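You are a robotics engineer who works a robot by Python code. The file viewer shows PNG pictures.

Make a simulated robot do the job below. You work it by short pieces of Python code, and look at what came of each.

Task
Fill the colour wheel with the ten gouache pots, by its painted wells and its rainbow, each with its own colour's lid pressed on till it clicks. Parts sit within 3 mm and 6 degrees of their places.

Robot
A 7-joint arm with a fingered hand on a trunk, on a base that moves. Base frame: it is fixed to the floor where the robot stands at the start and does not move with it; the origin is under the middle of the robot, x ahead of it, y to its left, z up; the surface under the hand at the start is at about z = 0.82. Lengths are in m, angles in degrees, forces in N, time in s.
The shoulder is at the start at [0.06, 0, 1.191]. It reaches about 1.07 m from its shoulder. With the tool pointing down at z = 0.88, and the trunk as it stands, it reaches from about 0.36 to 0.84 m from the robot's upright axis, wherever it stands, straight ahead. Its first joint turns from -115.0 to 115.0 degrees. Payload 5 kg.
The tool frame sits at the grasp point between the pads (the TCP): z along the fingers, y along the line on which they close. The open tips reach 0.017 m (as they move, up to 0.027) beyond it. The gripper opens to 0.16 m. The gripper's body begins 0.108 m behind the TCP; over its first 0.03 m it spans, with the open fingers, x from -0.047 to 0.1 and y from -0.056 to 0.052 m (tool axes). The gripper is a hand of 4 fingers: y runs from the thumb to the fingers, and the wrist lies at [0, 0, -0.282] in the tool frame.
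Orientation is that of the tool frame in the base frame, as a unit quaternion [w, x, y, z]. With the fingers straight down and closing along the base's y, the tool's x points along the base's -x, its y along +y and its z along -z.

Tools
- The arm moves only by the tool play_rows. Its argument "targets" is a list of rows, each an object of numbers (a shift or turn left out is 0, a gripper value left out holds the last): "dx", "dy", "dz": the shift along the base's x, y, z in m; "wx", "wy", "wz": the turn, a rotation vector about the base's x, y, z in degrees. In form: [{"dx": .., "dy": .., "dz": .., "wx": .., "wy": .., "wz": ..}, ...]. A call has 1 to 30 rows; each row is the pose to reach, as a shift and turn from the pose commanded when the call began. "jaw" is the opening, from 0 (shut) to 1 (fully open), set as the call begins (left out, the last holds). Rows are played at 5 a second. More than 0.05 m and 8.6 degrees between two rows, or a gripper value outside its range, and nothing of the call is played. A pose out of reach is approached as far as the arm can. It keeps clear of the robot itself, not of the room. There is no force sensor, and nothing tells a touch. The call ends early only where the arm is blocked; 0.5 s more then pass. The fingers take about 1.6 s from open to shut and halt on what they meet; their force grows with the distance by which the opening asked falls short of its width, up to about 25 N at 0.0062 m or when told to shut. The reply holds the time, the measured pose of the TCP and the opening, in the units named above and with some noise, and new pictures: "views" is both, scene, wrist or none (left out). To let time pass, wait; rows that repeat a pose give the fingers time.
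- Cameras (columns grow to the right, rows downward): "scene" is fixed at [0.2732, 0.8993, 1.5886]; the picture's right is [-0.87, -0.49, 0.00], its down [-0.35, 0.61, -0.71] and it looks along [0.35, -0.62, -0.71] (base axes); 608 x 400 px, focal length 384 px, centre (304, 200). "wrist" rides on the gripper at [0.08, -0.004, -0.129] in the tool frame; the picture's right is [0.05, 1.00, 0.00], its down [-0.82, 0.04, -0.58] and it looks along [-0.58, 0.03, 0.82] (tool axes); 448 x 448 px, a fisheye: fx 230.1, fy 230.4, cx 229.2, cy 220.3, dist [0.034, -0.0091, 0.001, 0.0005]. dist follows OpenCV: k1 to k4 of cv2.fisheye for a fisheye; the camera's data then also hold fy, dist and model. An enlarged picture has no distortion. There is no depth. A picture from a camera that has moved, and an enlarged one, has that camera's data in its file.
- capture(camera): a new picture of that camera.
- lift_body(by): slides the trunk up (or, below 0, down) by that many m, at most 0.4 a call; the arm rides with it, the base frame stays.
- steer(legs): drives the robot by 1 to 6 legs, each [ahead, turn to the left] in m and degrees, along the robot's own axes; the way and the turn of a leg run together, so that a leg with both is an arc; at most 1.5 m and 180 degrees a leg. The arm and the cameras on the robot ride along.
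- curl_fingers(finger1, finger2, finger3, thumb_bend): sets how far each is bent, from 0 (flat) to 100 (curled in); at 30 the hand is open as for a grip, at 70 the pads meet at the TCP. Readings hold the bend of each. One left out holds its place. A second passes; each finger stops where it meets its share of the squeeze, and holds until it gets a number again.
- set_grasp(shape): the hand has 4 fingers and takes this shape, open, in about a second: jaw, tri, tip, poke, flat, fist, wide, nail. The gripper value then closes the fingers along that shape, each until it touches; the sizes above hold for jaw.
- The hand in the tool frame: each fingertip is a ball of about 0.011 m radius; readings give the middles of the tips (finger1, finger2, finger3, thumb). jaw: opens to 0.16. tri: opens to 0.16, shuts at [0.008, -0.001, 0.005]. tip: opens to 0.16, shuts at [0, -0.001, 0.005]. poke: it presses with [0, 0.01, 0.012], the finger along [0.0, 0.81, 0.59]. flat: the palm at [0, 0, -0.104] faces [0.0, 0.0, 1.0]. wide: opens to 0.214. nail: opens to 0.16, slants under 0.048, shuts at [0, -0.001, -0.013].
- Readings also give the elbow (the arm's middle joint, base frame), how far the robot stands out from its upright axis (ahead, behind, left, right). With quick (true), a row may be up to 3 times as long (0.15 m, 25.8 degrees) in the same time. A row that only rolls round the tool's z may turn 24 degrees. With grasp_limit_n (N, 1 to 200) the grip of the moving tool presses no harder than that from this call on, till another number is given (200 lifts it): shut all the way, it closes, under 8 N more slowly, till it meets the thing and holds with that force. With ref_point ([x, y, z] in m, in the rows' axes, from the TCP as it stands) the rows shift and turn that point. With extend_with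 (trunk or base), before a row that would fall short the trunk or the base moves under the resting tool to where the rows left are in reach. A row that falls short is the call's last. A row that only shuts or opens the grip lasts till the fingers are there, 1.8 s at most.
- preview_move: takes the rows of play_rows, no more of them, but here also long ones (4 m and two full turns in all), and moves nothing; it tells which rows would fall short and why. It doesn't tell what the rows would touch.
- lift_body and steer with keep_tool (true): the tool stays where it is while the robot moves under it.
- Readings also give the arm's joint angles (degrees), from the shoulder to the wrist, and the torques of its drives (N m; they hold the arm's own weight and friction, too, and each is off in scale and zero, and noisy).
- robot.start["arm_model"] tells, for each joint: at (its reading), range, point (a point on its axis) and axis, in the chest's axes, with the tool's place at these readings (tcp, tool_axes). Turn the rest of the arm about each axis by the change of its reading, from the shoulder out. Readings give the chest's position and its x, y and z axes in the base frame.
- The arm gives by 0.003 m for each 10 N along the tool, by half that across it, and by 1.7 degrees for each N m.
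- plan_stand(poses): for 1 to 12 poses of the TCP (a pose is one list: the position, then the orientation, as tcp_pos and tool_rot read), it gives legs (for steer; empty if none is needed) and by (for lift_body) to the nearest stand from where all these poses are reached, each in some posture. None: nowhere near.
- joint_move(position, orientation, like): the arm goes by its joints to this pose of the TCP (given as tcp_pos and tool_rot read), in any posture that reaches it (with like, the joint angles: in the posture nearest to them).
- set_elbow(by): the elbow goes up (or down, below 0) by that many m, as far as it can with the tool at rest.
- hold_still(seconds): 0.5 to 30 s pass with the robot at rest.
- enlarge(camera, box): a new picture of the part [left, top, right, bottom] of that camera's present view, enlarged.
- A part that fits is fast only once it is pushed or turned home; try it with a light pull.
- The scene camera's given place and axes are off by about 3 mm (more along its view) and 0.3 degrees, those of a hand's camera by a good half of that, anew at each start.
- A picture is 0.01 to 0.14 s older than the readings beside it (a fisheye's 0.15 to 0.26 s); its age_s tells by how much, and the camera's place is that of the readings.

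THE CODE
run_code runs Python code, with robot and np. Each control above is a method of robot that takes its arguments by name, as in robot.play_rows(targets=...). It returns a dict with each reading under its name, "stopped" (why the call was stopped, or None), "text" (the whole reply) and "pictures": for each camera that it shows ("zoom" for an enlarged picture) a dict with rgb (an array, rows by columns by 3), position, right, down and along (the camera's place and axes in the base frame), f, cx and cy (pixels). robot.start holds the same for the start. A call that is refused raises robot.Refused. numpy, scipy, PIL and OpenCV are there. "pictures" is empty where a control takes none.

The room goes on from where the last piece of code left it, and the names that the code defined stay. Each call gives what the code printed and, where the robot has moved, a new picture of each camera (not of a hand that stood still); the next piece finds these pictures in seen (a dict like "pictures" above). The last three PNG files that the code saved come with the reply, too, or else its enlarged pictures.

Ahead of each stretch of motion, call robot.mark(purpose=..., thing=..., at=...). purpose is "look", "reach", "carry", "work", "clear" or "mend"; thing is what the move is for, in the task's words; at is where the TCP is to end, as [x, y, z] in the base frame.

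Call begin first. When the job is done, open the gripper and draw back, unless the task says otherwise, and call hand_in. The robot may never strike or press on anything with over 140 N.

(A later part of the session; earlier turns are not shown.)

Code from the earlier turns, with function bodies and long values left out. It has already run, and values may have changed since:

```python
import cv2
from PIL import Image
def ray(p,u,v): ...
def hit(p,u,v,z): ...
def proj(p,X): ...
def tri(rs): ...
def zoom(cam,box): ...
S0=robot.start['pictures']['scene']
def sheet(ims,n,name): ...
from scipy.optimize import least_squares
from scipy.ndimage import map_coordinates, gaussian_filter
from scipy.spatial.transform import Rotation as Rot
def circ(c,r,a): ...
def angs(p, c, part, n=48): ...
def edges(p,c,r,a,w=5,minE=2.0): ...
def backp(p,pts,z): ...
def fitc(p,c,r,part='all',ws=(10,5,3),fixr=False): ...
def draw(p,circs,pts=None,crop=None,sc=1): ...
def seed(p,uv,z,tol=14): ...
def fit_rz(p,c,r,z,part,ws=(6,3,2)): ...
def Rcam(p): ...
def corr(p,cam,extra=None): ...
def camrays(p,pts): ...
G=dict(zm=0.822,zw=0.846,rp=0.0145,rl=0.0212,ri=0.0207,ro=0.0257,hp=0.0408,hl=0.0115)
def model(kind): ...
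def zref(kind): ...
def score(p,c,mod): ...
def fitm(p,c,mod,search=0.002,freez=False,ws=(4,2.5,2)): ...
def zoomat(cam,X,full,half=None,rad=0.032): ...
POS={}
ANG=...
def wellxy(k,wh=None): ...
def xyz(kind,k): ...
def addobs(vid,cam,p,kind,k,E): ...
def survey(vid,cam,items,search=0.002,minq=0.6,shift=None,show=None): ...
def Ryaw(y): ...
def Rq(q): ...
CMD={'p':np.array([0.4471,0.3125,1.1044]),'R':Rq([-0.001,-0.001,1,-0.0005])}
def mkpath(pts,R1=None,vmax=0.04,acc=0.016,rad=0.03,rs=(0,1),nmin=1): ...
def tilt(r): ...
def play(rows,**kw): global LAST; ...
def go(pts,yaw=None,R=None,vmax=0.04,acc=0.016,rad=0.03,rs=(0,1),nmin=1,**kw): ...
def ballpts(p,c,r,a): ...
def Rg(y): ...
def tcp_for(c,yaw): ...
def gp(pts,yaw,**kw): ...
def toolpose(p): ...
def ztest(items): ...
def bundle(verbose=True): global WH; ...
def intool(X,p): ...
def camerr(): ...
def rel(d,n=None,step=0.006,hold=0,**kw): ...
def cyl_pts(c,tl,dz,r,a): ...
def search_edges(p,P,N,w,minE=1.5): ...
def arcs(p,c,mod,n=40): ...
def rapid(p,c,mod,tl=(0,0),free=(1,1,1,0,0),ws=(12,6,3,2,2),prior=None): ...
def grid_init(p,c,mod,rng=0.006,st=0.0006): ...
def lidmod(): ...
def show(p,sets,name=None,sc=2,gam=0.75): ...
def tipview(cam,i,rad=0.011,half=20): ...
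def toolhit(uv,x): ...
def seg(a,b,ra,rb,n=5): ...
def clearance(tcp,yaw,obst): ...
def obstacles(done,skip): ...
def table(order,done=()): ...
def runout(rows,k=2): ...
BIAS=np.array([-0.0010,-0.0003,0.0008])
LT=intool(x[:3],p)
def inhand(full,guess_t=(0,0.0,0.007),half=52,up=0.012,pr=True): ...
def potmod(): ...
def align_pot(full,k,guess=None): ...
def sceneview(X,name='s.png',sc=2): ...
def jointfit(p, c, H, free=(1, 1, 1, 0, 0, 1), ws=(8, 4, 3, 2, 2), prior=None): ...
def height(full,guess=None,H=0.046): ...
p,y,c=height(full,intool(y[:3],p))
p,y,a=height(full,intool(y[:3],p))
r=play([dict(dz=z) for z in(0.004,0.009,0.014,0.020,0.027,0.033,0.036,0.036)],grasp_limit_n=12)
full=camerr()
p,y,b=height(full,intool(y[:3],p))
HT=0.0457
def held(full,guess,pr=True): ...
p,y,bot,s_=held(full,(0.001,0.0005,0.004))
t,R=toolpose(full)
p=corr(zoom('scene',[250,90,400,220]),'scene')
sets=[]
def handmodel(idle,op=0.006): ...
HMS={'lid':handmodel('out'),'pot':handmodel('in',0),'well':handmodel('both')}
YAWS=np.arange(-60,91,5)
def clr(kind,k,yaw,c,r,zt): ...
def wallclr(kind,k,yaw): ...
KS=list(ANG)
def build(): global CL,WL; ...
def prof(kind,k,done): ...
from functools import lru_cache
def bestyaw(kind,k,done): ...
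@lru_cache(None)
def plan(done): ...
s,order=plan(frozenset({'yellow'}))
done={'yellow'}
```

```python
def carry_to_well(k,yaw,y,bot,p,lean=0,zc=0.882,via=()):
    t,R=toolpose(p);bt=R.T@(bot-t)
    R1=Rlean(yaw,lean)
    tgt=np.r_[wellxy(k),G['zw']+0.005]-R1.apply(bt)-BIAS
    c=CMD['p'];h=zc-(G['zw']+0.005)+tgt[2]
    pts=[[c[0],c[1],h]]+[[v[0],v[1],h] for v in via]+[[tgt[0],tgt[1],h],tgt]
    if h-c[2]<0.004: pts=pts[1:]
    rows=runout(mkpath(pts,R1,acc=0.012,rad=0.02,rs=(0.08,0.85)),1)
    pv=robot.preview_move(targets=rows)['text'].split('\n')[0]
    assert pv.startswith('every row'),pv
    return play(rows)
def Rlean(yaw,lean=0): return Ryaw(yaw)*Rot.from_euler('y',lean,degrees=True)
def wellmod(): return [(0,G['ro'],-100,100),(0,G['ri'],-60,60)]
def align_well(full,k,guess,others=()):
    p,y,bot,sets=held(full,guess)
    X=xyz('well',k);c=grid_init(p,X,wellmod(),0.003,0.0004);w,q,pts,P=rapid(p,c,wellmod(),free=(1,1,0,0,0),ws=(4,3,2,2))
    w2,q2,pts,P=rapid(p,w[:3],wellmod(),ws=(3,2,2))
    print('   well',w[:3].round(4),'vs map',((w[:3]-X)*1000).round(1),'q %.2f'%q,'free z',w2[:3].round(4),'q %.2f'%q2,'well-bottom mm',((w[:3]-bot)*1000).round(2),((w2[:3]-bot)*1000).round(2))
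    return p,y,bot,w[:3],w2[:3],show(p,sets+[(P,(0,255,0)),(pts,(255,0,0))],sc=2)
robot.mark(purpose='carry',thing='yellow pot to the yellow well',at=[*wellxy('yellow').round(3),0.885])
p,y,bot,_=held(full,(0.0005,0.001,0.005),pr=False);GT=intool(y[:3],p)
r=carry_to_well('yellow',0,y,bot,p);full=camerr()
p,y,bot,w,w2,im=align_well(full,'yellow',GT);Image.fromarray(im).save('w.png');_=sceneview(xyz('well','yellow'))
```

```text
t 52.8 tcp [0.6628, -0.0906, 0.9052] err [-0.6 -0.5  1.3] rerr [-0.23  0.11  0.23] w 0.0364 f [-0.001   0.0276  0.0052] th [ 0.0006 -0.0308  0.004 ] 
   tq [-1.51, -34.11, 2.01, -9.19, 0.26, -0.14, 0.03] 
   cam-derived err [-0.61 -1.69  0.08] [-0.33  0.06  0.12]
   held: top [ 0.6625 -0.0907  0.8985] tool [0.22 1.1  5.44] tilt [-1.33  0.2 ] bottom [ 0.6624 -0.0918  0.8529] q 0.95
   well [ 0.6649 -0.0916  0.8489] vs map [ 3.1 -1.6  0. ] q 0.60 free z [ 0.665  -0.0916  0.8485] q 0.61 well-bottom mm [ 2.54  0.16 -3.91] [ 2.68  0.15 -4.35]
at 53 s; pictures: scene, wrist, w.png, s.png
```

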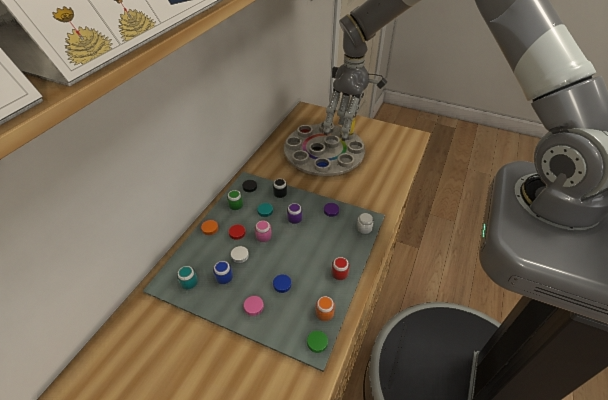

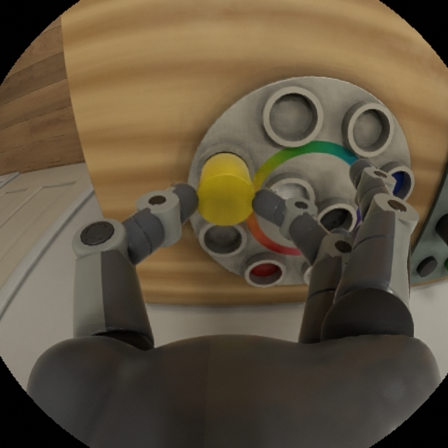

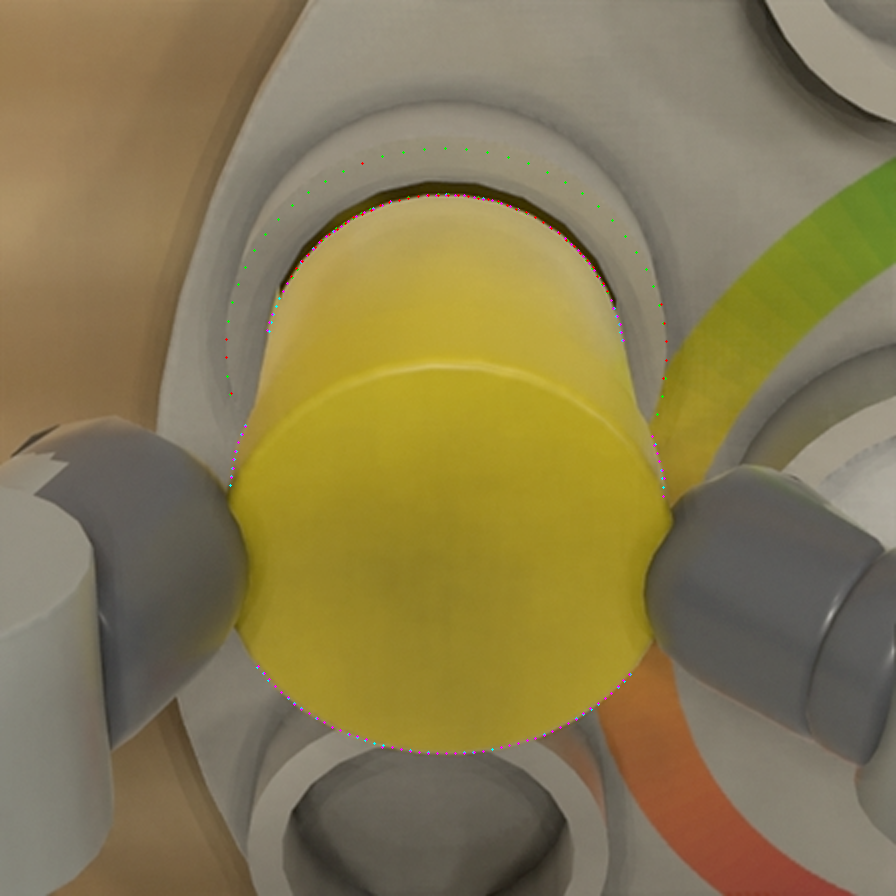

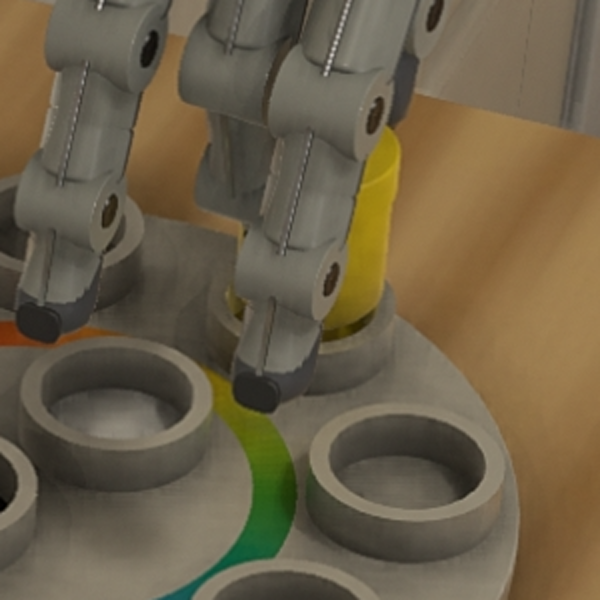

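```python
def rimfit(p,X,lo=-62,hi=62,w0=22):
    c=np.array(X,float);g=gaussian_filter(p['rgb'].astype(float).mean(2),0.8)
    for w in(w0,5,2.5):
        a0=np.arctan2(p['position'][1]-c[1],p['position'][0]-c[0]);a=a0+np.radians(np.linspace(lo,hi,60))
        P=proj(p,circ(c,G['ri'],a));N=proj(p,circ(c,G['ri']+0.001,a))-P;N/=np.linalg.norm(N,axis=1)[:,None]
        s=np.arange(-w,w+.01,0.25);Q=P[:,None]+s[None,:,None]*N[:,None]
        sm=lambda Q:map_coordinates(g,[Q[...,1]-.5,Q[...,0]-.5],order=1,mode='nearest')
        D=sm(Q+0.7*N[:,None])-sm(Q-0.7*N[:,None]);i=D.argmax(1);pts=Q[np.arange(60),i];ok=(D.max(1)>0.4*np.median(D.max(1)))&(i>0)&(i<len(s)-1)
        B=backp(p,pts[ok],c[2]);r=least_squares(lambda q:(np.linalg.norm(B[:,:2]-q,axis=1)-G['ri'])*1000,c[:2],loss='cauchy',f_scale=0.15 if w<10 else 0.4,x_scale=1e-3);c[:2]=r.x
    good=np.abs(r.fun)<0.25
    return c,good.sum()/60,pts[ok][good],proj(p,circ(c,G['ri'],a))
def align_well(full,k,guess,others=()):
    p,y,bot,sets=held(full,guess);X=xyz('well',k)
    w,q,pts,P=rimfit(p,X)
    print('   well',w.round(4),'vs map',((w-X)*1000).round(2),'q %.2f'%q,'well-bottom mm',((w-bot)*1000).round(2))
    for j in others:
        Xj=xyz('well',j);pj=zoomat('wrist',Xj,full,rad=0.04)
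        if pj is None: continue
        c,qj,E=fitm(pj,Xj,model('well'),0.0028);c2,q2,E=fitm(pj,c,model('well'),0,freez=True,ws=(3,2,2))
        print('     ',j,'vs map',((c-Xj)*1000).round(2),'q %.2f'%qj,'free z',((c2-Xj)*1000).round(2),'q %.2f'%q2)
    return p,y,bot,w,show(p,sets+[(P,(0,255,0)),(pts,(255,0,0))],sc=1.5)
p,y,bot,w,im=align_well(full,'yellow',GT,('green','teal','red','orange'));Image.fromarray(im).save('w.png')
o=survey('W7','wrist',[('well',k) for k in('green','teal','red','orange')],0.0028);bundle()
full=corr(robot.capture(camera='wrist')['pictures']['wrist'],'wrist')
p,y,bot,w,im=align_well(full,'yellow',GT,('green','teal','red','orange'))
```

```text
held: top [ 0.6626 -0.0907  0.8985] tool [0.16 1.11 5.49] tilt [-1.33  0.28] bottom [ 0.6624 -0.0918  0.8528] q 0.95
   well [ 0.6635 -0.0917  0.8489] vs map [ 1.67 -1.72  0.  ] q 1.00 well-bottom mm [ 1.11  0.05 -3.86]
      green vs map [ 2.   -2.01  0.  ] q 0.94 free z [ 2.17 -1.67 -1.08] q 0.94
      teal vs map [ 2.03 -2.58  0.  ] q 0.88 free z [ 2.3  -1.63 -1.44] q 0.99
      red vs map [ 1.17 -2.2   0.  ] q 0.99 free z [ 1.95 -2.   -0.7 ] q 0.99
      orange vs map [ 1.24 -1.95  0.  ] q 0.86 free z [ 2.03 -1.94 -0.88] q 0.85
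W7 well green [ 0.6095 -0.0394  0.8489] d [ 1.9 -2.1] q 0.89 
W7 well teal [0.6085 0.0357 0.8489] d [ 2.  -2.6] q 0.81 
W7 well red [ 0.7913 -0.037   0.8489] d [ 1.2 -2.2] q 0.99 
W7 well orange [ 0.7387 -0.0909  0.8489] d [ 1.3 -1.9] q 0.86 
rms 0.26 
scene [ 0.31  1.84  0.7  -0.11  0.24 -0.  ] 
wrist [ 2.03  0.01 -1.07 -0.05  0.12 -0.11] sd [0.75 1.11 1.5  0.03 0.04 0.05]
{'zm': 0.82579, 'zw': 0.84758, 'rp': 0.01445, 'rl': 0.02097, 'ri': 0.02053, 'ro': 0.0255, 'hp': 0.04218, 'hl': 0.0115} sd zm 0.00177 WH [ 7.005e-01 -1.000e-04 -2.200e-03  9.910e-02  3.100e-02] [0.00087 0.00091]
W1 [-1.1   0.65 -0.34 -0.09  0.04 -0.02]
W2 [ 1.09  0.79  0.43 -0.11 -0.32  0.38]
W4 [ 0.1   0.03  0.24  0.01  0.   -0.05]
W5 [-0.07 -0.84 -0.01 -0.    0.03  0.1 ]
W6 [-0.04  0.05  0.36 -0.04 -0.07 -0.02]
W7 [ 0.19  0.21 -0.56  0.06  0.08 -0.  ]
   held: top [ 0.6631 -0.0916  0.8978] tool [-0.35  0.21  6.17] tilt [-1.33  0.53] bottom [ 0.6627 -0.0927  0.8521] q 0.94
   well [ 0.6642 -0.0926  0.8476] vs map [ 0.17 -0.35  0.  ] q 1.00 well-bottom mm [ 1.48  0.06 -4.55]
      green vs map [ 0.34 -0.54  0.  ] q 0.94 free z [ 0.46 -0.29 -0.86] q 0.94
      teal vs map [ 0.4  -0.91  0.  ] q 0.97 free z [ 0.57 -0.25 -1.  ] q 0.97
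      red vs map [-0.05 -0.65  0.  ] q 1.00 free z [ 0.18 -0.59 -0.2 ] q 1.00
      orange vs map [-0.03 -0.51  0.  ] q 0.86 free z [ 0.27 -0.51 -0.34] q 0.86
at 53 s; pictures: w.png
```

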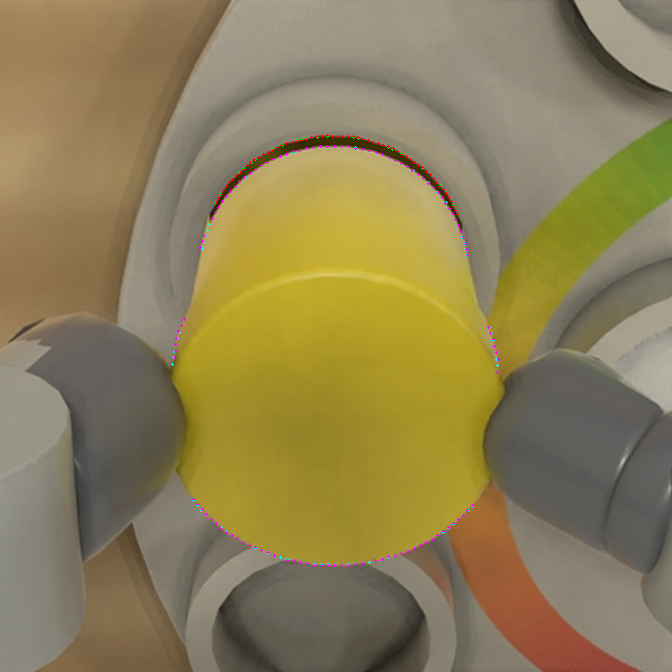

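```python
def potmod(): return [(-G['hp']+0.002,RB,-75,75)]
RB=0.952*G['rl'];HT=2.187*G['rl']
def jointfit(p,c,H,free=(1,1,1,0,0,1),ws=(8,4,3,2,2),prior=None,tl0=(0,0)):
    x=np.r_[c,tl0,H].astype(float);fr=np.array(free,bool);x00=x.copy()
    for w in ws:
        a0=np.arctan2(p['position'][1]-x[1],p['position'][0]-x[0]);A=lambda lo,hi,n:a0+np.radians(np.linspace(lo,hi,n))
        def f(x,da=0):
            c,tl=x[:3],x[3:5]
            return proj(p,np.vstack([cyl_pts(c,tl,-0.0003,G['rl'],A(122,238,48)+da),cyl_pts(c,tl,-G['hl'],G['rl'],np.r_[A(-84,-66,8),A(66,84,8)]+da),cyl_pts(c,tl,-x[5]+0.002,RB,A(-78,78,56)+da)]))
        P=f(x);T=f(x,0.01)-P;N=np.stack([T[:,1],-T[:,0]],1);N/=np.linalg.norm(N,axis=1)[:,None]
        pts,ok=search_edges(p,P,N,w)
        def res(q):
            y=x.copy();y[fr]=q;e=((f(y)-pts)*N).sum(1)[ok]
            return e if prior is None else np.r_[e,((y-x00)/prior)[fr]*0.5]
        s=least_squares(res,x[fr],loss='cauchy',f_scale=max(0.5,w/5),x_scale=np.array([1e-3]*3+[0.02]*2+[1e-3])[fr]);x[fr]=s.x
    good=np.abs(s.fun[:ok.sum()])<1.0
    return x,good.sum()/len(P),pts[ok][good],f(x)
p,y,bot,w,im=align_well(full,'yellow',GT)
def insert(p,y,bot,w,push=0.0015):
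    t,R=toolpose(p);ref=bot-t;rv=-np.array([y[3],y[4],0]);d=w-bot;gap=-d[2];rows=[]
    dep=gap+0.014+push
    zs=[min(0.0015,gap-0.002),gap-0.001,gap+0.002,gap+0.006,gap+0.0105,gap+0.014,dep]
    for i,z in enumerate(zs):
        f=0.7 if i==0 else 1.0
        q=np.r_[d[:2]*f,-z]+ref-Rot.from_rotvec(rv*f).apply(ref);wv=np.degrees(rv*f)
        rows.append(dict(dx=float(q[0]),dy=float(q[1]),dz=float(q[2]),wx=float(wv[0]),wy=float(wv[1]),wz=0.))
    return play(runout(rows,1))
r=insert(p,y,bot,w);full=camerr()
def seated(full,k,guess):
    p,x,im=inhand(full,guess);X=xyz('well',k)
    print('   lid top above rim %.1f (seated %.1f)'%((x[2]-G['zw'])*1000,(HT-0.014)*1000),'xy vs map',((x[:2]-X[:2])*1000).round(1))
    return show(p,[],sc=1.5)
Image.fromarray(seated(full,'yellow',GT)).save('w.png');_=sceneview(xyz('well','yellow'))
```

```text
held: top [ 0.6631 -0.0916  0.8978] tool [-0.31  0.22  6.21] tilt [-1.35  0.25] bottom [ 0.6629 -0.0927  0.8519] q 0.94
   well [ 0.6642 -0.0926  0.8476] vs map [ 0.17 -0.35  0.  ] q 1.00 well-bottom mm [ 1.3   0.08 -4.35]
t 54.7 tcp [0.6628, -0.0913, 0.8859] err [-1.6 -0.   1.8] rerr [-0.32 -0.09  0.11] w 0.0366 f [-0.001   0.0276  0.0052] th [ 0.0006 -0.0308  0.004 ] 
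   tq [-1.42, -31.67, 1.75, -8.82, 0.11, -0.1, 0.03] 
   cam-derived err [-2.39 -0.07  2.11] [-0.25  0.05  0.14]
   lid top [ 0.6622 -0.091   0.8806] tool [-0.17  0.2   5.57] q 0.86 | free tilt: tool [-0.17  0.18  5.66] [ 0.1 -0.2] 0.88
   lid top above rim 33.0 (seated 31.9) xy vs map [-1.8  1.2]
at 55 s; pictures: scene, wrist, w.png, s.png
```

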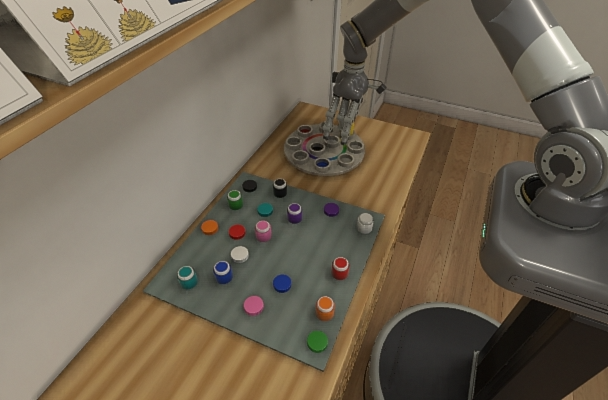

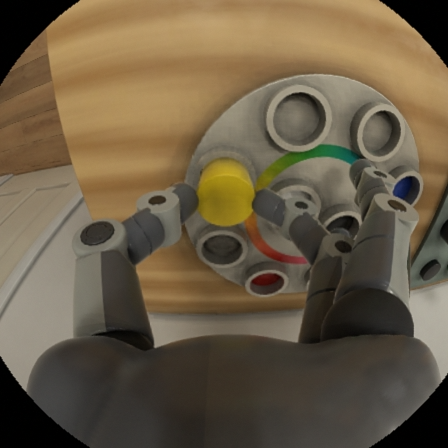

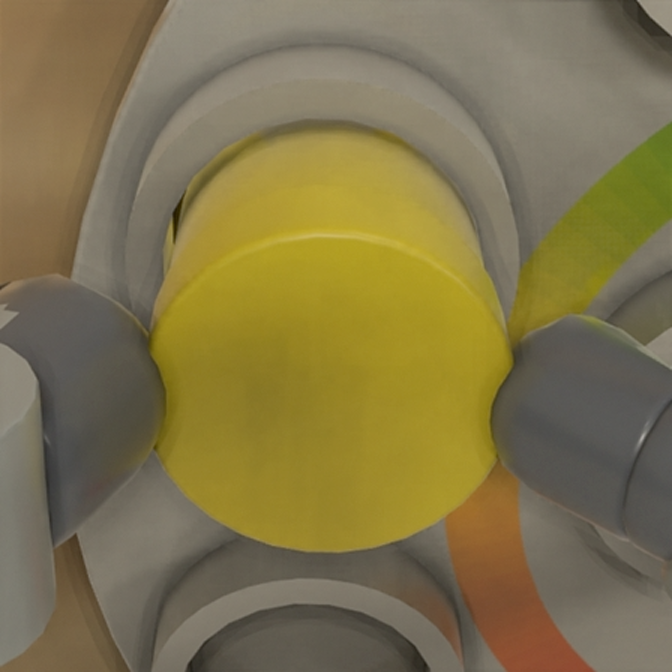

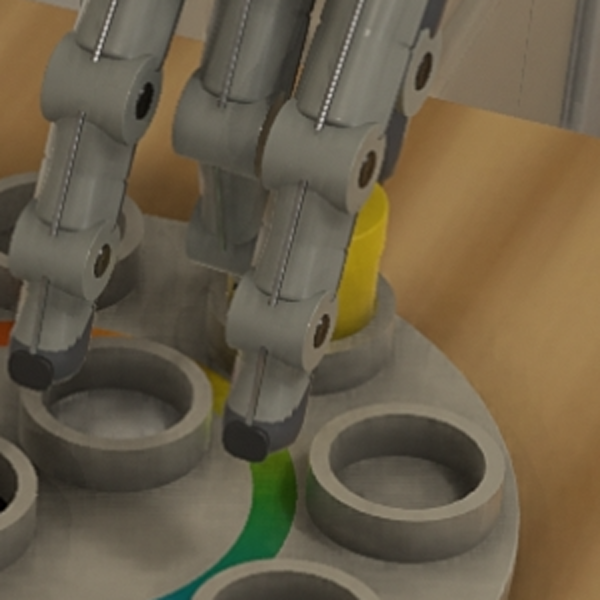

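```python
JAW=0.325;LIDT=np.array([-0.0002,-0.0006,0.0071])
def checked(rows):
    pv=robot.preview_move(targets=rows)['text'].split('\n')[0]
    assert pv.startswith('every row'),pv
    return rows
def to_lid(k,yaw,lean=0,zc=0.925,hover=0.02):
    R1=Rlean(yaw,lean);tgt=xyz('lid',k)-R1.apply(LIDT)+[0,0,hover]-BIAS;c=CMD['p']
    robot.mark(purpose='reach',thing=k+' lid',at=[*POS['lid',k].round(3),0.845])
    rows=runout(mkpath([[c[0],c[1],zc],[tgt[0],tgt[1],zc],tgt],R1,vmax=0.048,acc=0.014,rad=0.022,rs=(0.1,0.85)),1)
    return play(checked(rows))
def release(k):
    robot.mark(purpose='clear',thing=k+' pot',at=[*wellxy(k).round(3),0.925])
    return rel([0,0,0],jaw=JAW)
def lidmodfull(): return [(-0.0003,G['rl'],100,260),(-G['hl'],G['rl'],-80,80)]
def see_lid(full,k):
    X=xyz('lid',k);p=zoomat('wrist',X,full,half=42);c=grid_init(p,X,lidmodfull(),0.004);x,q,pts,P=rapid(p,c,lidmodfull(),ws=(6,4,3,2,2))
    lt=intool(x[:3],p);t,R=toolpose(p);d=R@(lt-LIDT)
    print('   lid',x[:3].round(4),'vs map',((x[:3]-X)*1000).round(1),'tool',(lt*1000).round(2),'q %.2f'%q,'move',(d*1000).round(1))
    return d,q,show(p,[(P,(0,255,255)),(pts,(255,0,255))],sc=1.2)
r=release('yellow');print(r['bend'])
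r=to_lid('green',-30);print(r['bend']);full=camerr();d,q,im=see_lid(full,'green');Image.fromarray(im).save('w.png');_=sceneview(xyz('well','yellow'))
```

```text
t 56.1 tcp [0.6644, -0.0921, 0.885] err [-0.  -0.8  0.9] rerr [-0.32 -0.09  0.11] w 0.0512 f [0.0002 0.0353 0.0053] th [-0.001  -0.0392  0.0043] 
   tq [-1.31, -33.77, 2.03, -8.95, 0.2, 0.04, 0.04] 
[1.0, 57.0, 1.0, 57.0]
t 60.7 tcp [0.4177, 0.5825, 0.8625] err [-0.7 -0.5 -1.1] rerr [-0.27  0.31  0.2 ] w 0.0513 f [0.0002 0.0353 0.0053] th [-0.001  -0.0392  0.0043] 
   tq [-0.54, -26.05, 1.46, -5.92, 0.24, -0.24, -0.04] 
[1.0, 57.0, 1.0, 57.0]
   cam-derived err [-2.44 -0.12 -0.5 ] [-0.2   0.43  0.31]
   lid [0.4169 0.5812 0.8375] vs map [-0.5 -0.9  0.2] tool [-1.71 -0.87 25.55] q 0.93 move [  1.   -1.  -18.5]
at 61 s; pictures: scene, wrist, w.png, s.png
```

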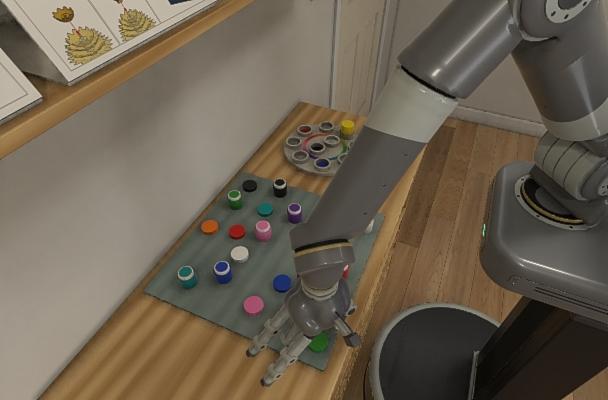

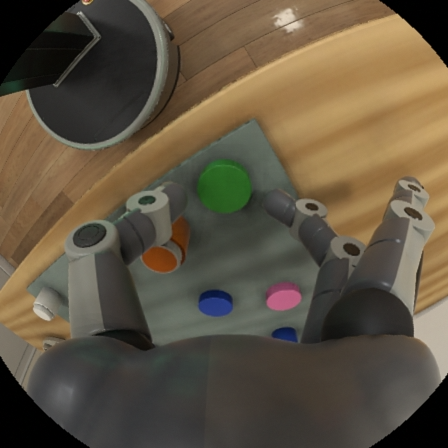

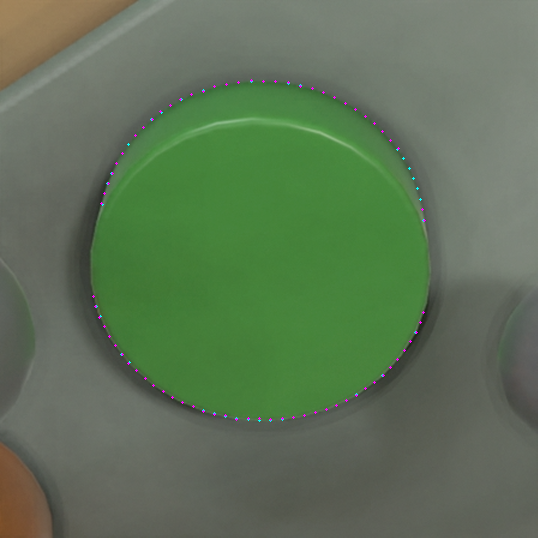

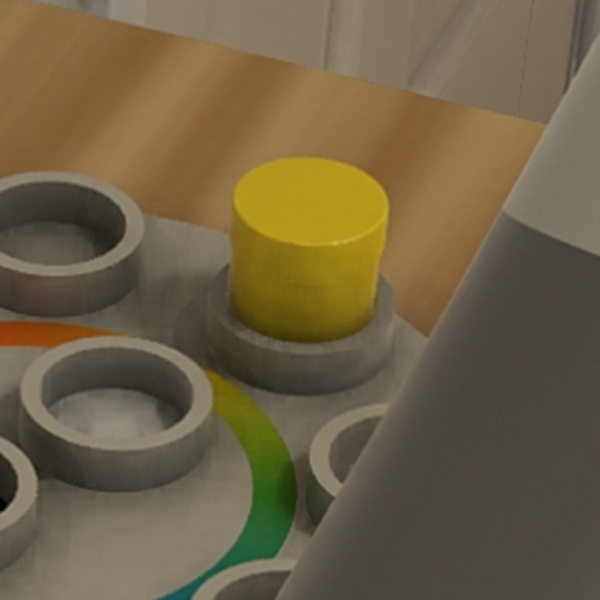

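```python
p=corr(zoom('scene',[290,40,410,130]),'scene');Image.fromarray(cv2.resize(p['rgb'],None,fx=2,fy=2,interpolation=cv2.INTER_CUBIC)).save('s.png');PW=p
p2=corr(zoom('scene',[120,210,220,310]),'scene');Image.fromarray(cv2.resize(p2['rgb'],None,fx=2,fy=2,interpolation=cv2.INTER_CUBIC)).save('w.png')
s0=corr(S0,'scene')
for uv in[(383.6,102),(373,118)]: print(hit(s0,*uv,0).round(3))
for uv in[(300,101),(40,395),(170,247)]: print(hit(s0,*uv,0.824).round(3))
```

```text
[ 1.034 -1.738  0.   ]
[ 1.021 -1.486  0.   ]
[ 0.916 -0.219  0.824]
[0.82  0.923 0.824]
[0.854 0.544 0.824]
at 61 s; pictures: s.png, w.png
```

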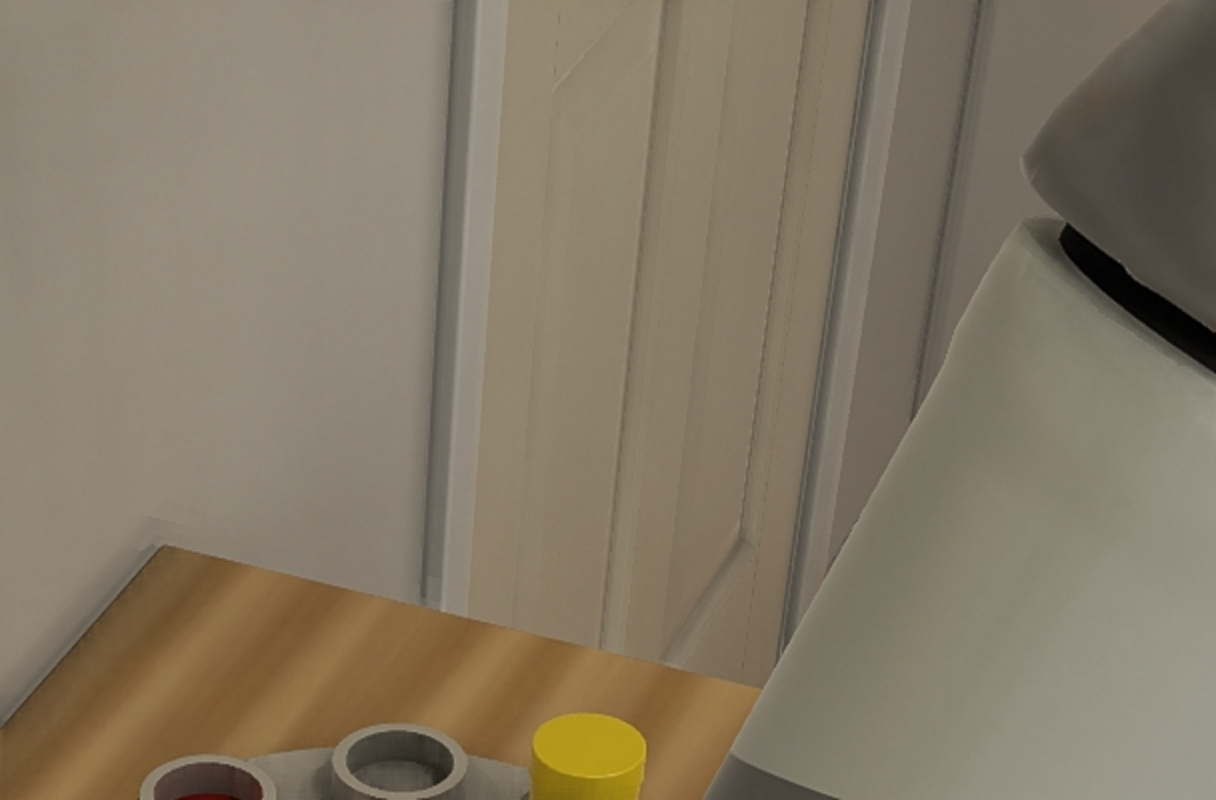

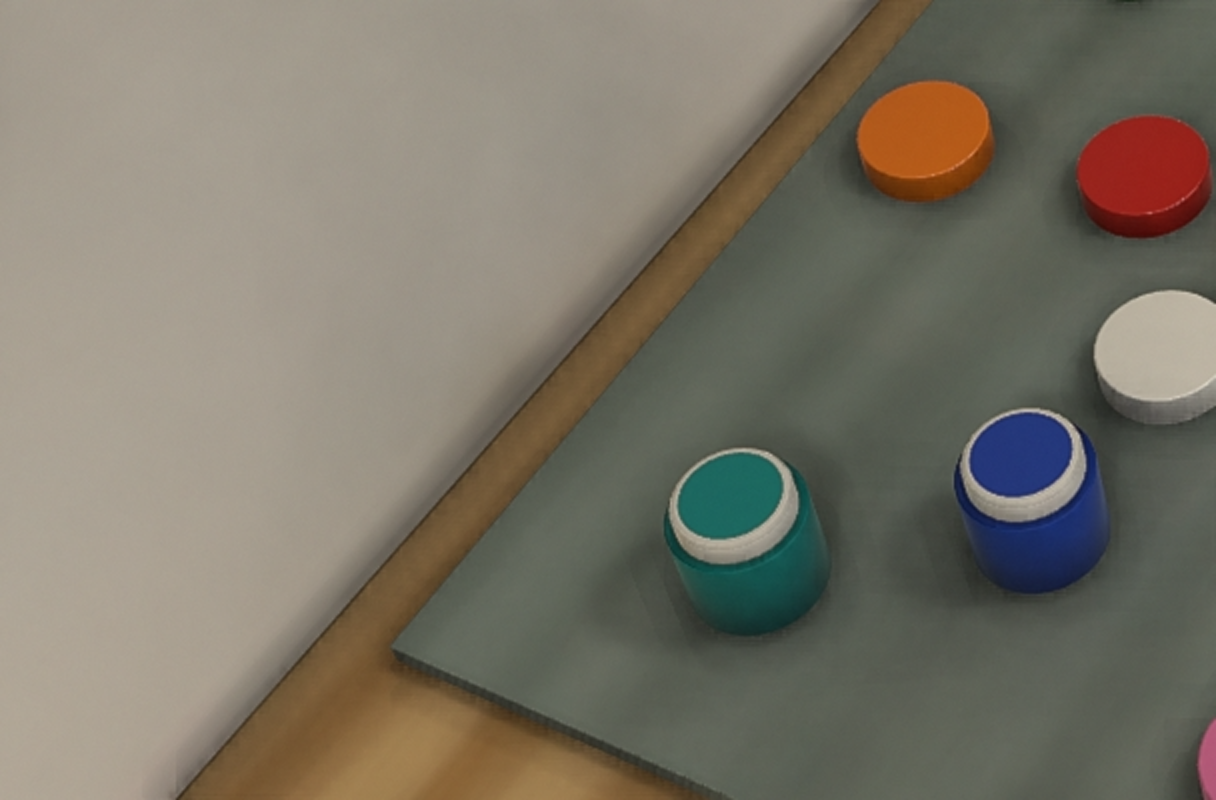

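```python
BALL=np.array([-0.0002,-0.0006,0.005])
def lid_off(R,lean):
    a=np.radians(abs(lean));return R@BALL-[0,0,0.0021+0.005*np.sin(a)-0.0134*(1-np.cos(a))]
def see_lid(full,k):
    X=xyz('lid',k);p=zoomat('wrist',X,full,half=42);c=grid_init(p,X,lidmodfull(),0.004);x,q,pts,P=rapid(p,c,lidmodfull(),ws=(6,4,3,2,2))
    print('   lid',x[:3].round(4),'vs map',((x[:3]-X)*1000).round(1),'tool',(intool(x[:3],p)*1000).round(2),'q %.2f'%q)
    return p,x[:3],q,show(p,[(P,(0,255,255)),(pts,(255,0,255))],sc=1.2)
def pick(p,X,yaw,lean):
    t,R=toolpose(p);Rr=Rlean(yaw,lean)*CMD['R'].inv();d=X-lid_off(Rr.as_matrix()@R,lean)-t;rv=Rr.as_rotvec(degrees=True);rows=[]
    print('   descend',(d*1000).round(1))
    for f,g in((0.2,0.5),(0.55,0.9),(0.85,1),(1,1)):
        rows.append(dict(dx=float(d[0]*g),dy=float(d[1]*g),dz=float(d[2]*f),wx=float(rv[0]*g),wy=float(rv[1]*g),wz=float(rv[2]*g)))
    play(rows)
    return rel([0,0,0],jaw=0,grasp_limit_n=6)
def to_pot(k,yaw,lean,lt,zc=0.905,hover=0.008,via=()):
    R1=Rlean(yaw,lean);tgt=xyz('pot',k)+[0,0,hover+G['hl']]-R1.apply(lt)-BIAS;c=CMD['p']
    robot.mark(purpose='carry',thing=k+' lid to the '+k+' pot',at=[*POS['pot',k].round(3),0.88])
    rows=mkpath([[c[0],c[1],zc]]+[[v[0],v[1],zc] for v in via]+[[tgt[0],tgt[1],zc],tgt],R1,vmax=0.04,acc=0.008,rad=0.012,rs=(0.2,0.9))
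    rows=runout([dict(dz=0.0),dict(dz=0.001)]+rows,1)
    return play(checked(rows))
p,X,q,im=see_lid(full,'green');r=pick(p,X,-30,-5);full=camerr()
p,x,im=inhand(full,(0,-0.0005,0.008));Image.fromarray(im).save('w.png');LT=intool(x[:3],p)
```

```text
lid [0.4169 0.5812 0.8375] vs map [-0.5 -0.9  0.2] tool [-1.71 -0.87 25.56] q 0.93
   descend [  0.6  -0.8 -18.1]
t 61.7 tcp [0.4188, 0.5833, 0.8468] err [-0.3  1.1  1.3] rerr [-0.16  0.18  0.05] w 0.0516 f [0.0002 0.0353 0.0053] th [-0.001  -0.0392  0.0043] 
   tq [-0.8, -25.92, 0.6, -4.77, 0.05, -0.23, 0.02] 
t 62.4 tcp [0.4185, 0.5829, 0.847] err [-0.6  0.7  1.5] rerr [-0.24  0.32  0.05] w 0.0383 f [0.0003 0.0301 0.0059] th [-0.0008 -0.0332  0.0042] 
   tq [-1.28, -25.35, 0.8, -5.65, -0.03, -0.3, -0.02] 
   cam-derived err [-1.54 -0.65  1.11] [-0.29  0.28  0.12]
   lid top [0.4171 0.5817 0.8383] tool [ 1.18 -0.06  8.17] q 0.95 | free tilt: tool [ 1.14 -0.09  8.35] [-0.  -0.4] 0.95
at 62 s; pictures: scene, wrist, w.png
```

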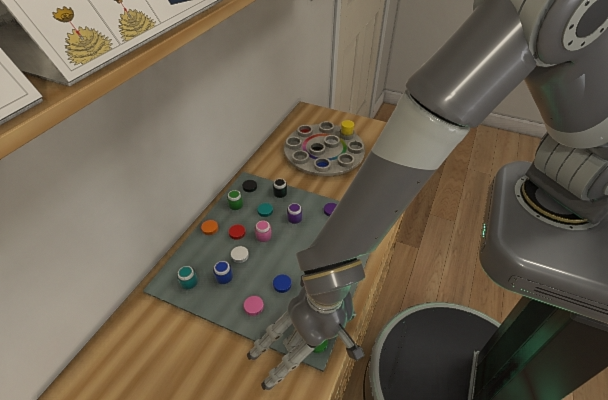

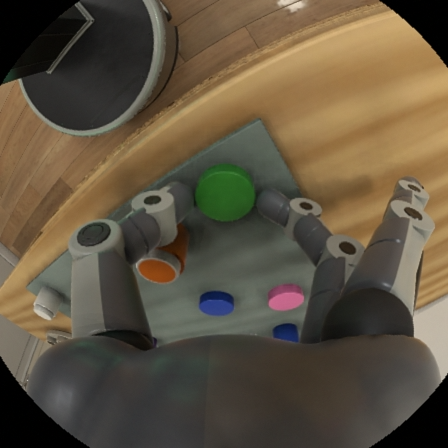

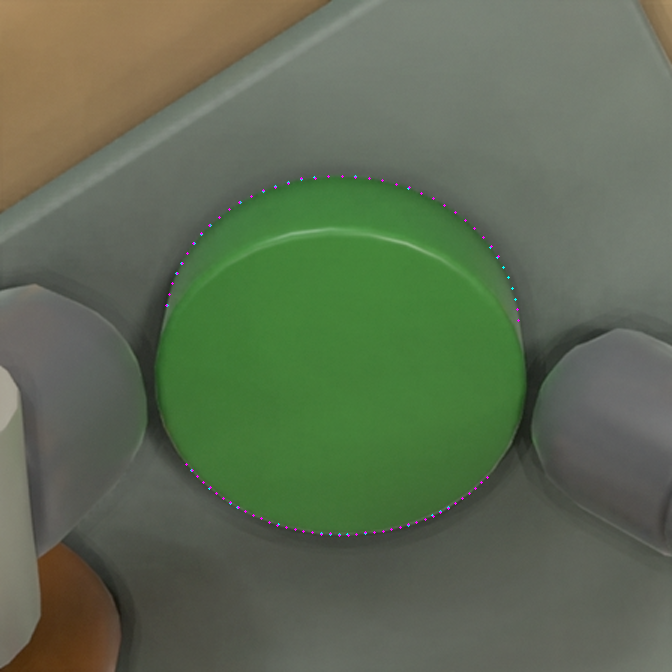

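```python
def align_pot(full,k,guess):
    p,x,im=inhand(full,guess)
    X=xyz('pot',k);c=grid_init(p,X,potmod(),0.003,0.0004);y,q,pts,P=rapid(p,c,potmod(),free=(1,1,0,0,0),ws=(5,3,2,2))
    y2,q2,pts,P=rapid(p,y[:3],potmod(),ws=(3,2,2))
    x2,ql,ptl,Pl=rapid(p,x[:3],lidmod(),free=(1,1,1,1,1),ws=(3,2,2),prior=np.array([1,1,1,0.03,0.03]))
    print('   pot',y[:3].round(4),'vs map',((y[:3]-X)*1000).round(1),'q %.2f'%q,'free z',y2[:3].round(4),'q %.2f'%q2,'pot-lid mm',((y-x)[:3]*1000).round(2),((y2-x)[:3]*1000).round(2))
    return p,x,y[:3],y2[:3],show(p,[(P,(0,255,0)),(pts,(255,0,0)),(Pl,(0,255,255)),(ptl,(255,0,255))],sc=1.5)
r=to_pot('green',5,-5,LT);full=camerr();print(r['bend'],r['joint angles'],r['elbow'])
p,x,y,y2,im=align_pot(full,'green',LT);Image.fromarray(im).save('w.png');_=sceneview(xyz('pot','green'))
```

```text
t 66.8 tcp [0.7968, 0.3468, 0.8959] err [-0.6 -0.3  1. ] rerr [-0.09 -0.05 -0.18] w 0.0362 f [-0.0004  0.0286  0.0064] th [ 0.0003 -0.0315  0.0046] 
   tq [-0.92, -35.44, 2.51, -9.25, 0.19, -0.32, 0.07] 
   cam-derived err [-1.47 -1.29  0.51] [-0.18 -0.19 -0.19]
[27.0, 61.0, 27.0, 61.0] [0.2, 54.4, 7.7, 73.5, -24.0, 55.4, -94.1] [0.4465, 0.2644, 1.3859]
   lid top [0.7956 0.3461 0.8861] tool [1.05 0.29 9.22] q 0.82 | free tilt: tool [0.89 0.26 9.81] [ 0.7 -1. ] 0.86
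   pot [0.7955 0.3456 0.868 ] vs map [-0.3 -1.1  0. ] q 1.00 free z [0.796  0.3457 0.8667] q 1.00 pot-lid mm [ -0.1   -0.46 -18.17] [  0.33  -0.41 -19.41]
at 67 s; pictures: scene, wrist, w.png, s.png
```

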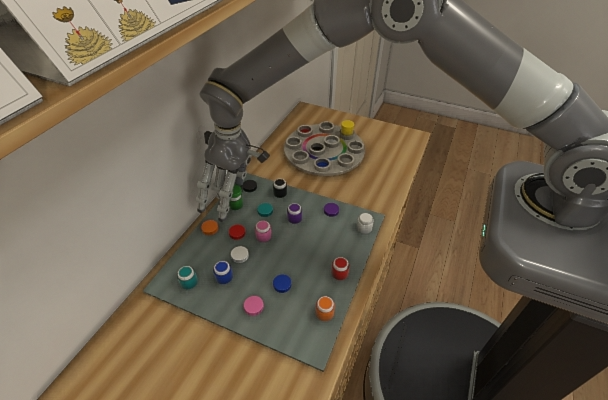

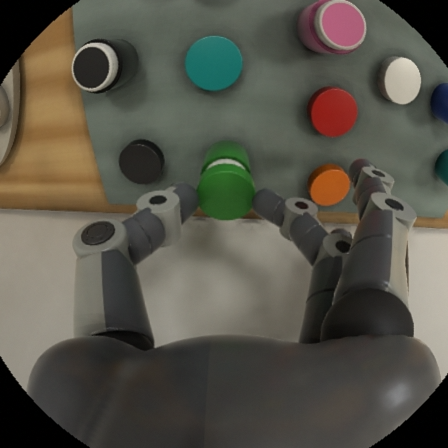

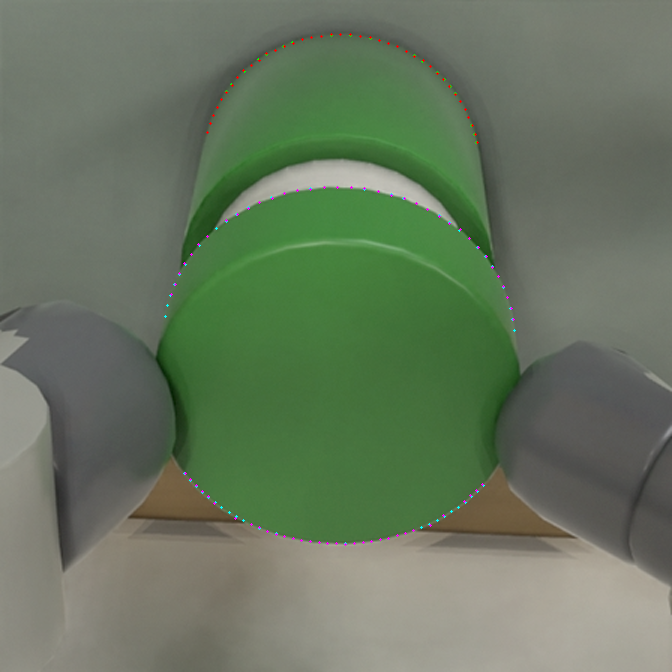

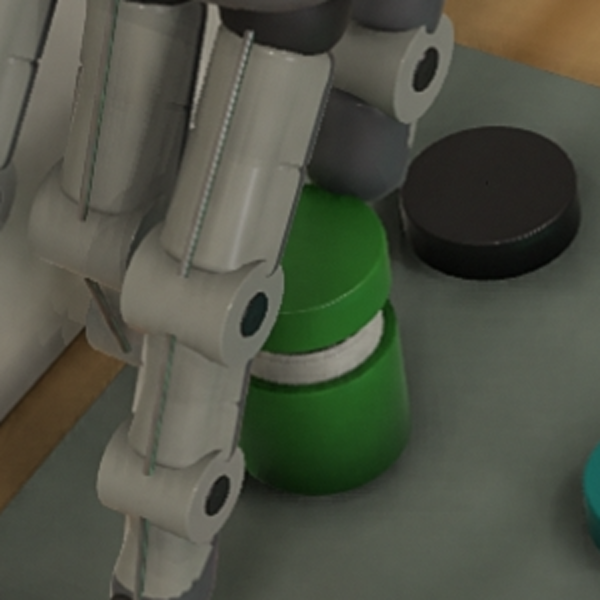

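```python
def press(k,x,y,y2,guess):
    d=(y+y2)/2-x[:3];D=-d[2]
    robot.mark(purpose='work',thing='press the '+k+' lid home',at=[*POS['pot',k].round(3),0.875])
    zs=[0.003,D-0.0122,D-0.009,D-0.006,D-0.003,D-0.001,D+0.001]
    play([dict(dx=float(d[0]),dy=float(d[1]),dz=float(-z)) for z in zs])
    full=corr(robot.capture(camera='wrist')['pictures']['wrist'],'wrist');p,h,a=height(full,guess-[0,0,0.001],HT+0.001)
    if h[5]>HT+0.0045: return None,[a]
    rel([0,0,-0.0085],n=4,hold=1,grasp_limit_n=25);full=camerr();p,h,b=height(full,guess-[0,0,0.0045],HT)
    return intool(h[:3],p),[a,b]
def pull(k,guess,z=0.925):
    robot.mark(purpose='work',thing='light pull on the '+k+' lid',at=[*POS['pot',k].round(3),z])
    L=z-CMD['p'][2];zs=[0.004,0.009,0.014,0.021]+list(0.021+(L-0.021)*np.array([0.28,0.58,0.83,0.96,1,1]))
    play([dict(dz=float(q)) for q in zs],grasp_limit_n=12);full=camerr()
    p,y,bot,s_=held(full,guess+[0,0,0.002]);return p,y,bot,show(p,s_,sc=1.5)
def held(full,guess,pr=True):
    t,R=toolpose(full);X=t+R@np.array(guess);p=zoomat('wrist',X-[0,0,0.02],full,half=56)
    c=grid_init(p,X,[(-0.0003,G['rl'],122,238),(-HT+0.002,RB,-78,78)],0.004)
    y,q,pts,P=jointfit(p,c,HT,free=(1,1,1,1,1,0),ws=(14,10,6,4,3,2,2),prior=np.array([1,1,0.003,0.1,0.1,1]))
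    bot=cyl_pts(y[:3],y[3:5],-HT,0,np.zeros(1))[0]
    if pr: print('   held: top',y[:3].round(4),'tool',(intool(y[:3],p)*1000).round(2),'tilt',np.degrees(y[3:5]).round(2),'bottom',bot.round(4),'q %.2f'%q)
    return p,y,bot,[(P,(0,255,255)),(pts,(255,0,255))]
LT=intool(x[:3],p);g,ims=press('green',x,y,y2,LT)
if g is not None:
    p,y,bot,im=pull('green',g);ims.append(im);GT=intool(y[:3],p)
sheet([i[:, 100:572] for i in ims],3,'w.png')
```

```text
t 68.4 tcp [0.797, 0.347, 0.8806] err [-0.5  0.3  5.5] rerr [-0.08 -0.28 -0.19] w 0.0363 f [-0.0004  0.0286  0.0064] th [ 0.0003 -0.0315  0.0046] 
   tq [-1.55, -30.68, 2.68, -7.69, 0.2, -0.57, 0.08] 
   H 46.13 q 0.89 lid top [0.7974 0.3462 0.8711] tool [0.89 0.34 8.77]
t 69.5 tcp [0.7972, 0.3468, 0.8771] err [-0.3  0.1 10.5] rerr [-0.06 -0.62 -0.3 ] w 0.0376 f [-0.0003  0.0283  0.0057] th [ 0.0005 -0.0298  0.0036] 
   tq [-1.78, -23.76, 3.06, -4.95, 0.51, -0.4, -0.05] 
   cam-derived err [ 0.25 -0.17  8.71] [-0.13 -0.57 -0.4 ]
   H 46.35 q 0.89 lid top [0.797  0.3473 0.8706] tool [1.14 0.85 4.69]
t 72.0 tcp [0.7971, 0.3473, 0.9257] err [-0.4  0.6  0.7] rerr [-0.09 -0.17 -0.18] w 0.0366 f [-0.0003  0.0298  0.0061] th [ 0.0008 -0.0309  0.004 ] 
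   tq [-1.53, -35.24, 2.25, -10.51, 0.13, -0.14, 0.02] 
   cam-derived err [-0.54 -0.1   0.18] [-0.15 -0.22 -0.14]
   held: top [0.7965 0.3472 0.9187] tool [0.92 0.68 6.4 ] tilt [-0.13  0.7 ] bottom [0.796  0.3471 0.8729] q 0.92
at 72 s; pictures: scene, wrist, w.png
```

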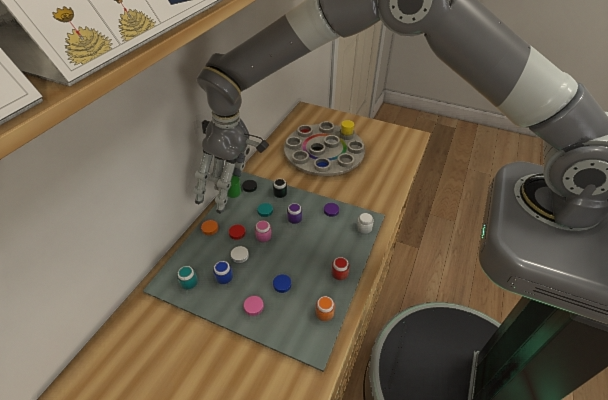

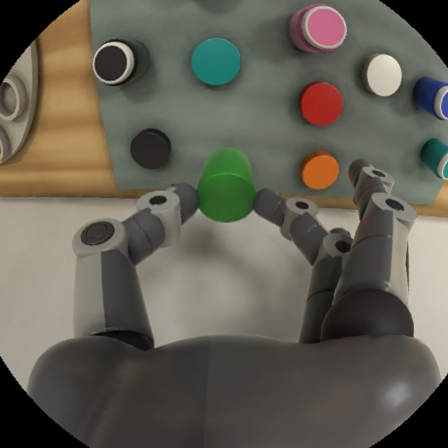

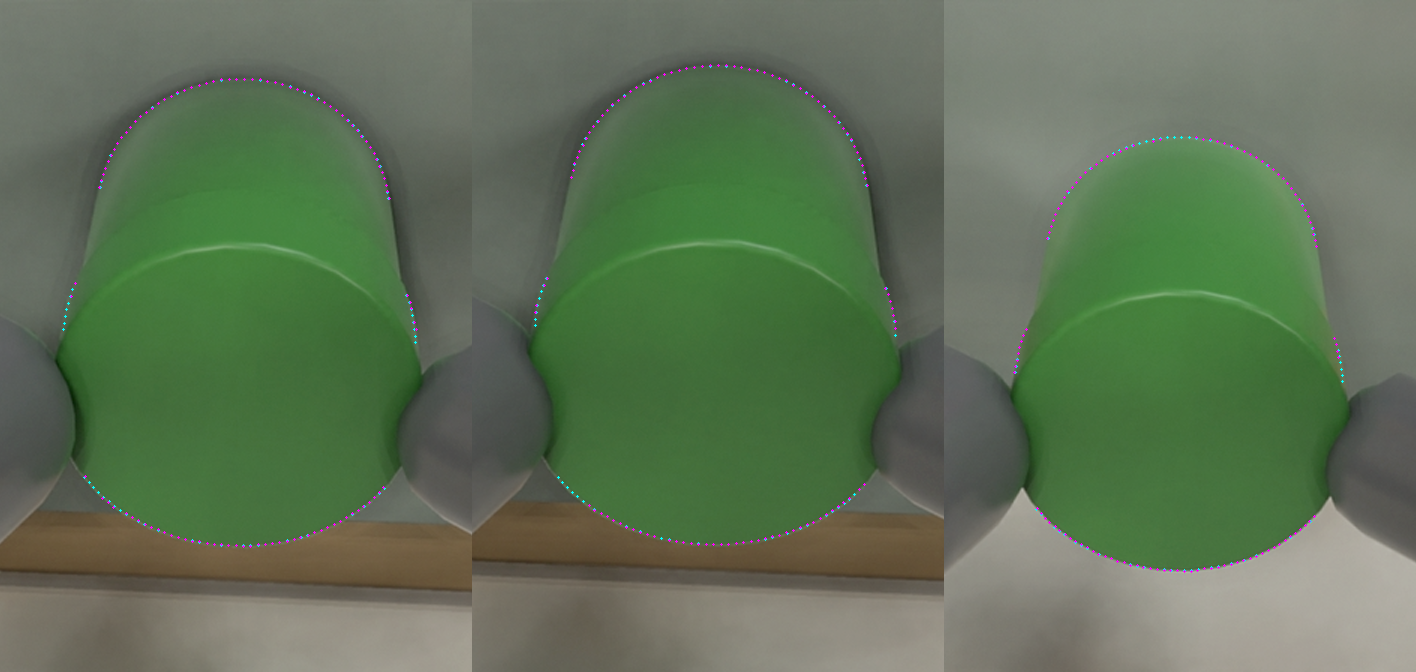

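```python
def carry_to_well(k,yaw,lean,y,bot,p,zc=0.888,via=()):
    t,R=toolpose(p);bt=R.T@(bot-t);R1=Rlean(yaw,lean)
    robot.mark(purpose='carry',thing=k+' pot to the '+k+' well',at=[*wellxy(k).round(3),0.885])
    tgt=np.r_[wellxy(k),G['zw']+0.0055]-R1.apply(bt)-BIAS
    c=CMD['p'];h=zc-(G['zw']+0.0055)+tgt[2];u=(tgt-c)[:2];u=u/np.linalg.norm(u)
    pts=[[c[0]+0.02*u[0],c[1]+0.02*u[1],h]]+[[v[0],v[1],h] for v in via]+[[tgt[0],tgt[1],h],tgt]
    return play(checked(runout(mkpath(pts,R1,acc=0.011,rad=0.015,rs=(0.05,0.85)),1)))
def scenecheck(k,name='s.png'):
    return sceneview(xyz('well',k)+[0,0,0.01],name)
r=carry_to_well('green',10,-5,y,bot,p,zc=0.885);full=camerr()
p,y,bot,w,im=align_well(full,'green',GT,('teal','white','black'));Image.fromarray(im).save('w.png');_=scenecheck('green')
```

```text
t 75.5 tcp [0.6133, -0.0413, 0.9052] err [ 1.6 -1.6  0.6] rerr [ 0.13  0.18 -0.23] w 0.0366 f [-0.0006  0.0276  0.0053] th [-0.0006 -0.0307  0.004 ] 
   tq [-1.64, -29.54, 2.54, -7.71, 0.14, -0.17, 0.07] 
   cam-derived err [-0.39 -0.54 -0.4 ] [ 0.03  0.11 -0.09]
   held: top [ 0.6104 -0.0398  0.8978] tool [1.38 0.54 6.27] tilt [0.23 0.05] bottom [ 0.6104 -0.0397  0.852 ] q 0.95
   well [ 0.6102 -0.0374  0.8476] vs map [0.61 2.   0.  ] q 0.90 well-bottom mm [-0.25  2.22 -4.39]
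      teal vs map [0.68 2.31 0.  ] q 0.83 free z [0.38 1.93 0.72] q 0.82
      white vs map [1.1  2.08 0.  ] q 0.78 free z [0.28 1.9  0.79] q 0.78
      black vs map [1.04 2.21 0.  ] q 1.00 free z [0.53 1.97 0.48] q 1.00
at 75 s; pictures: scene, wrist, w.png, s.png
```

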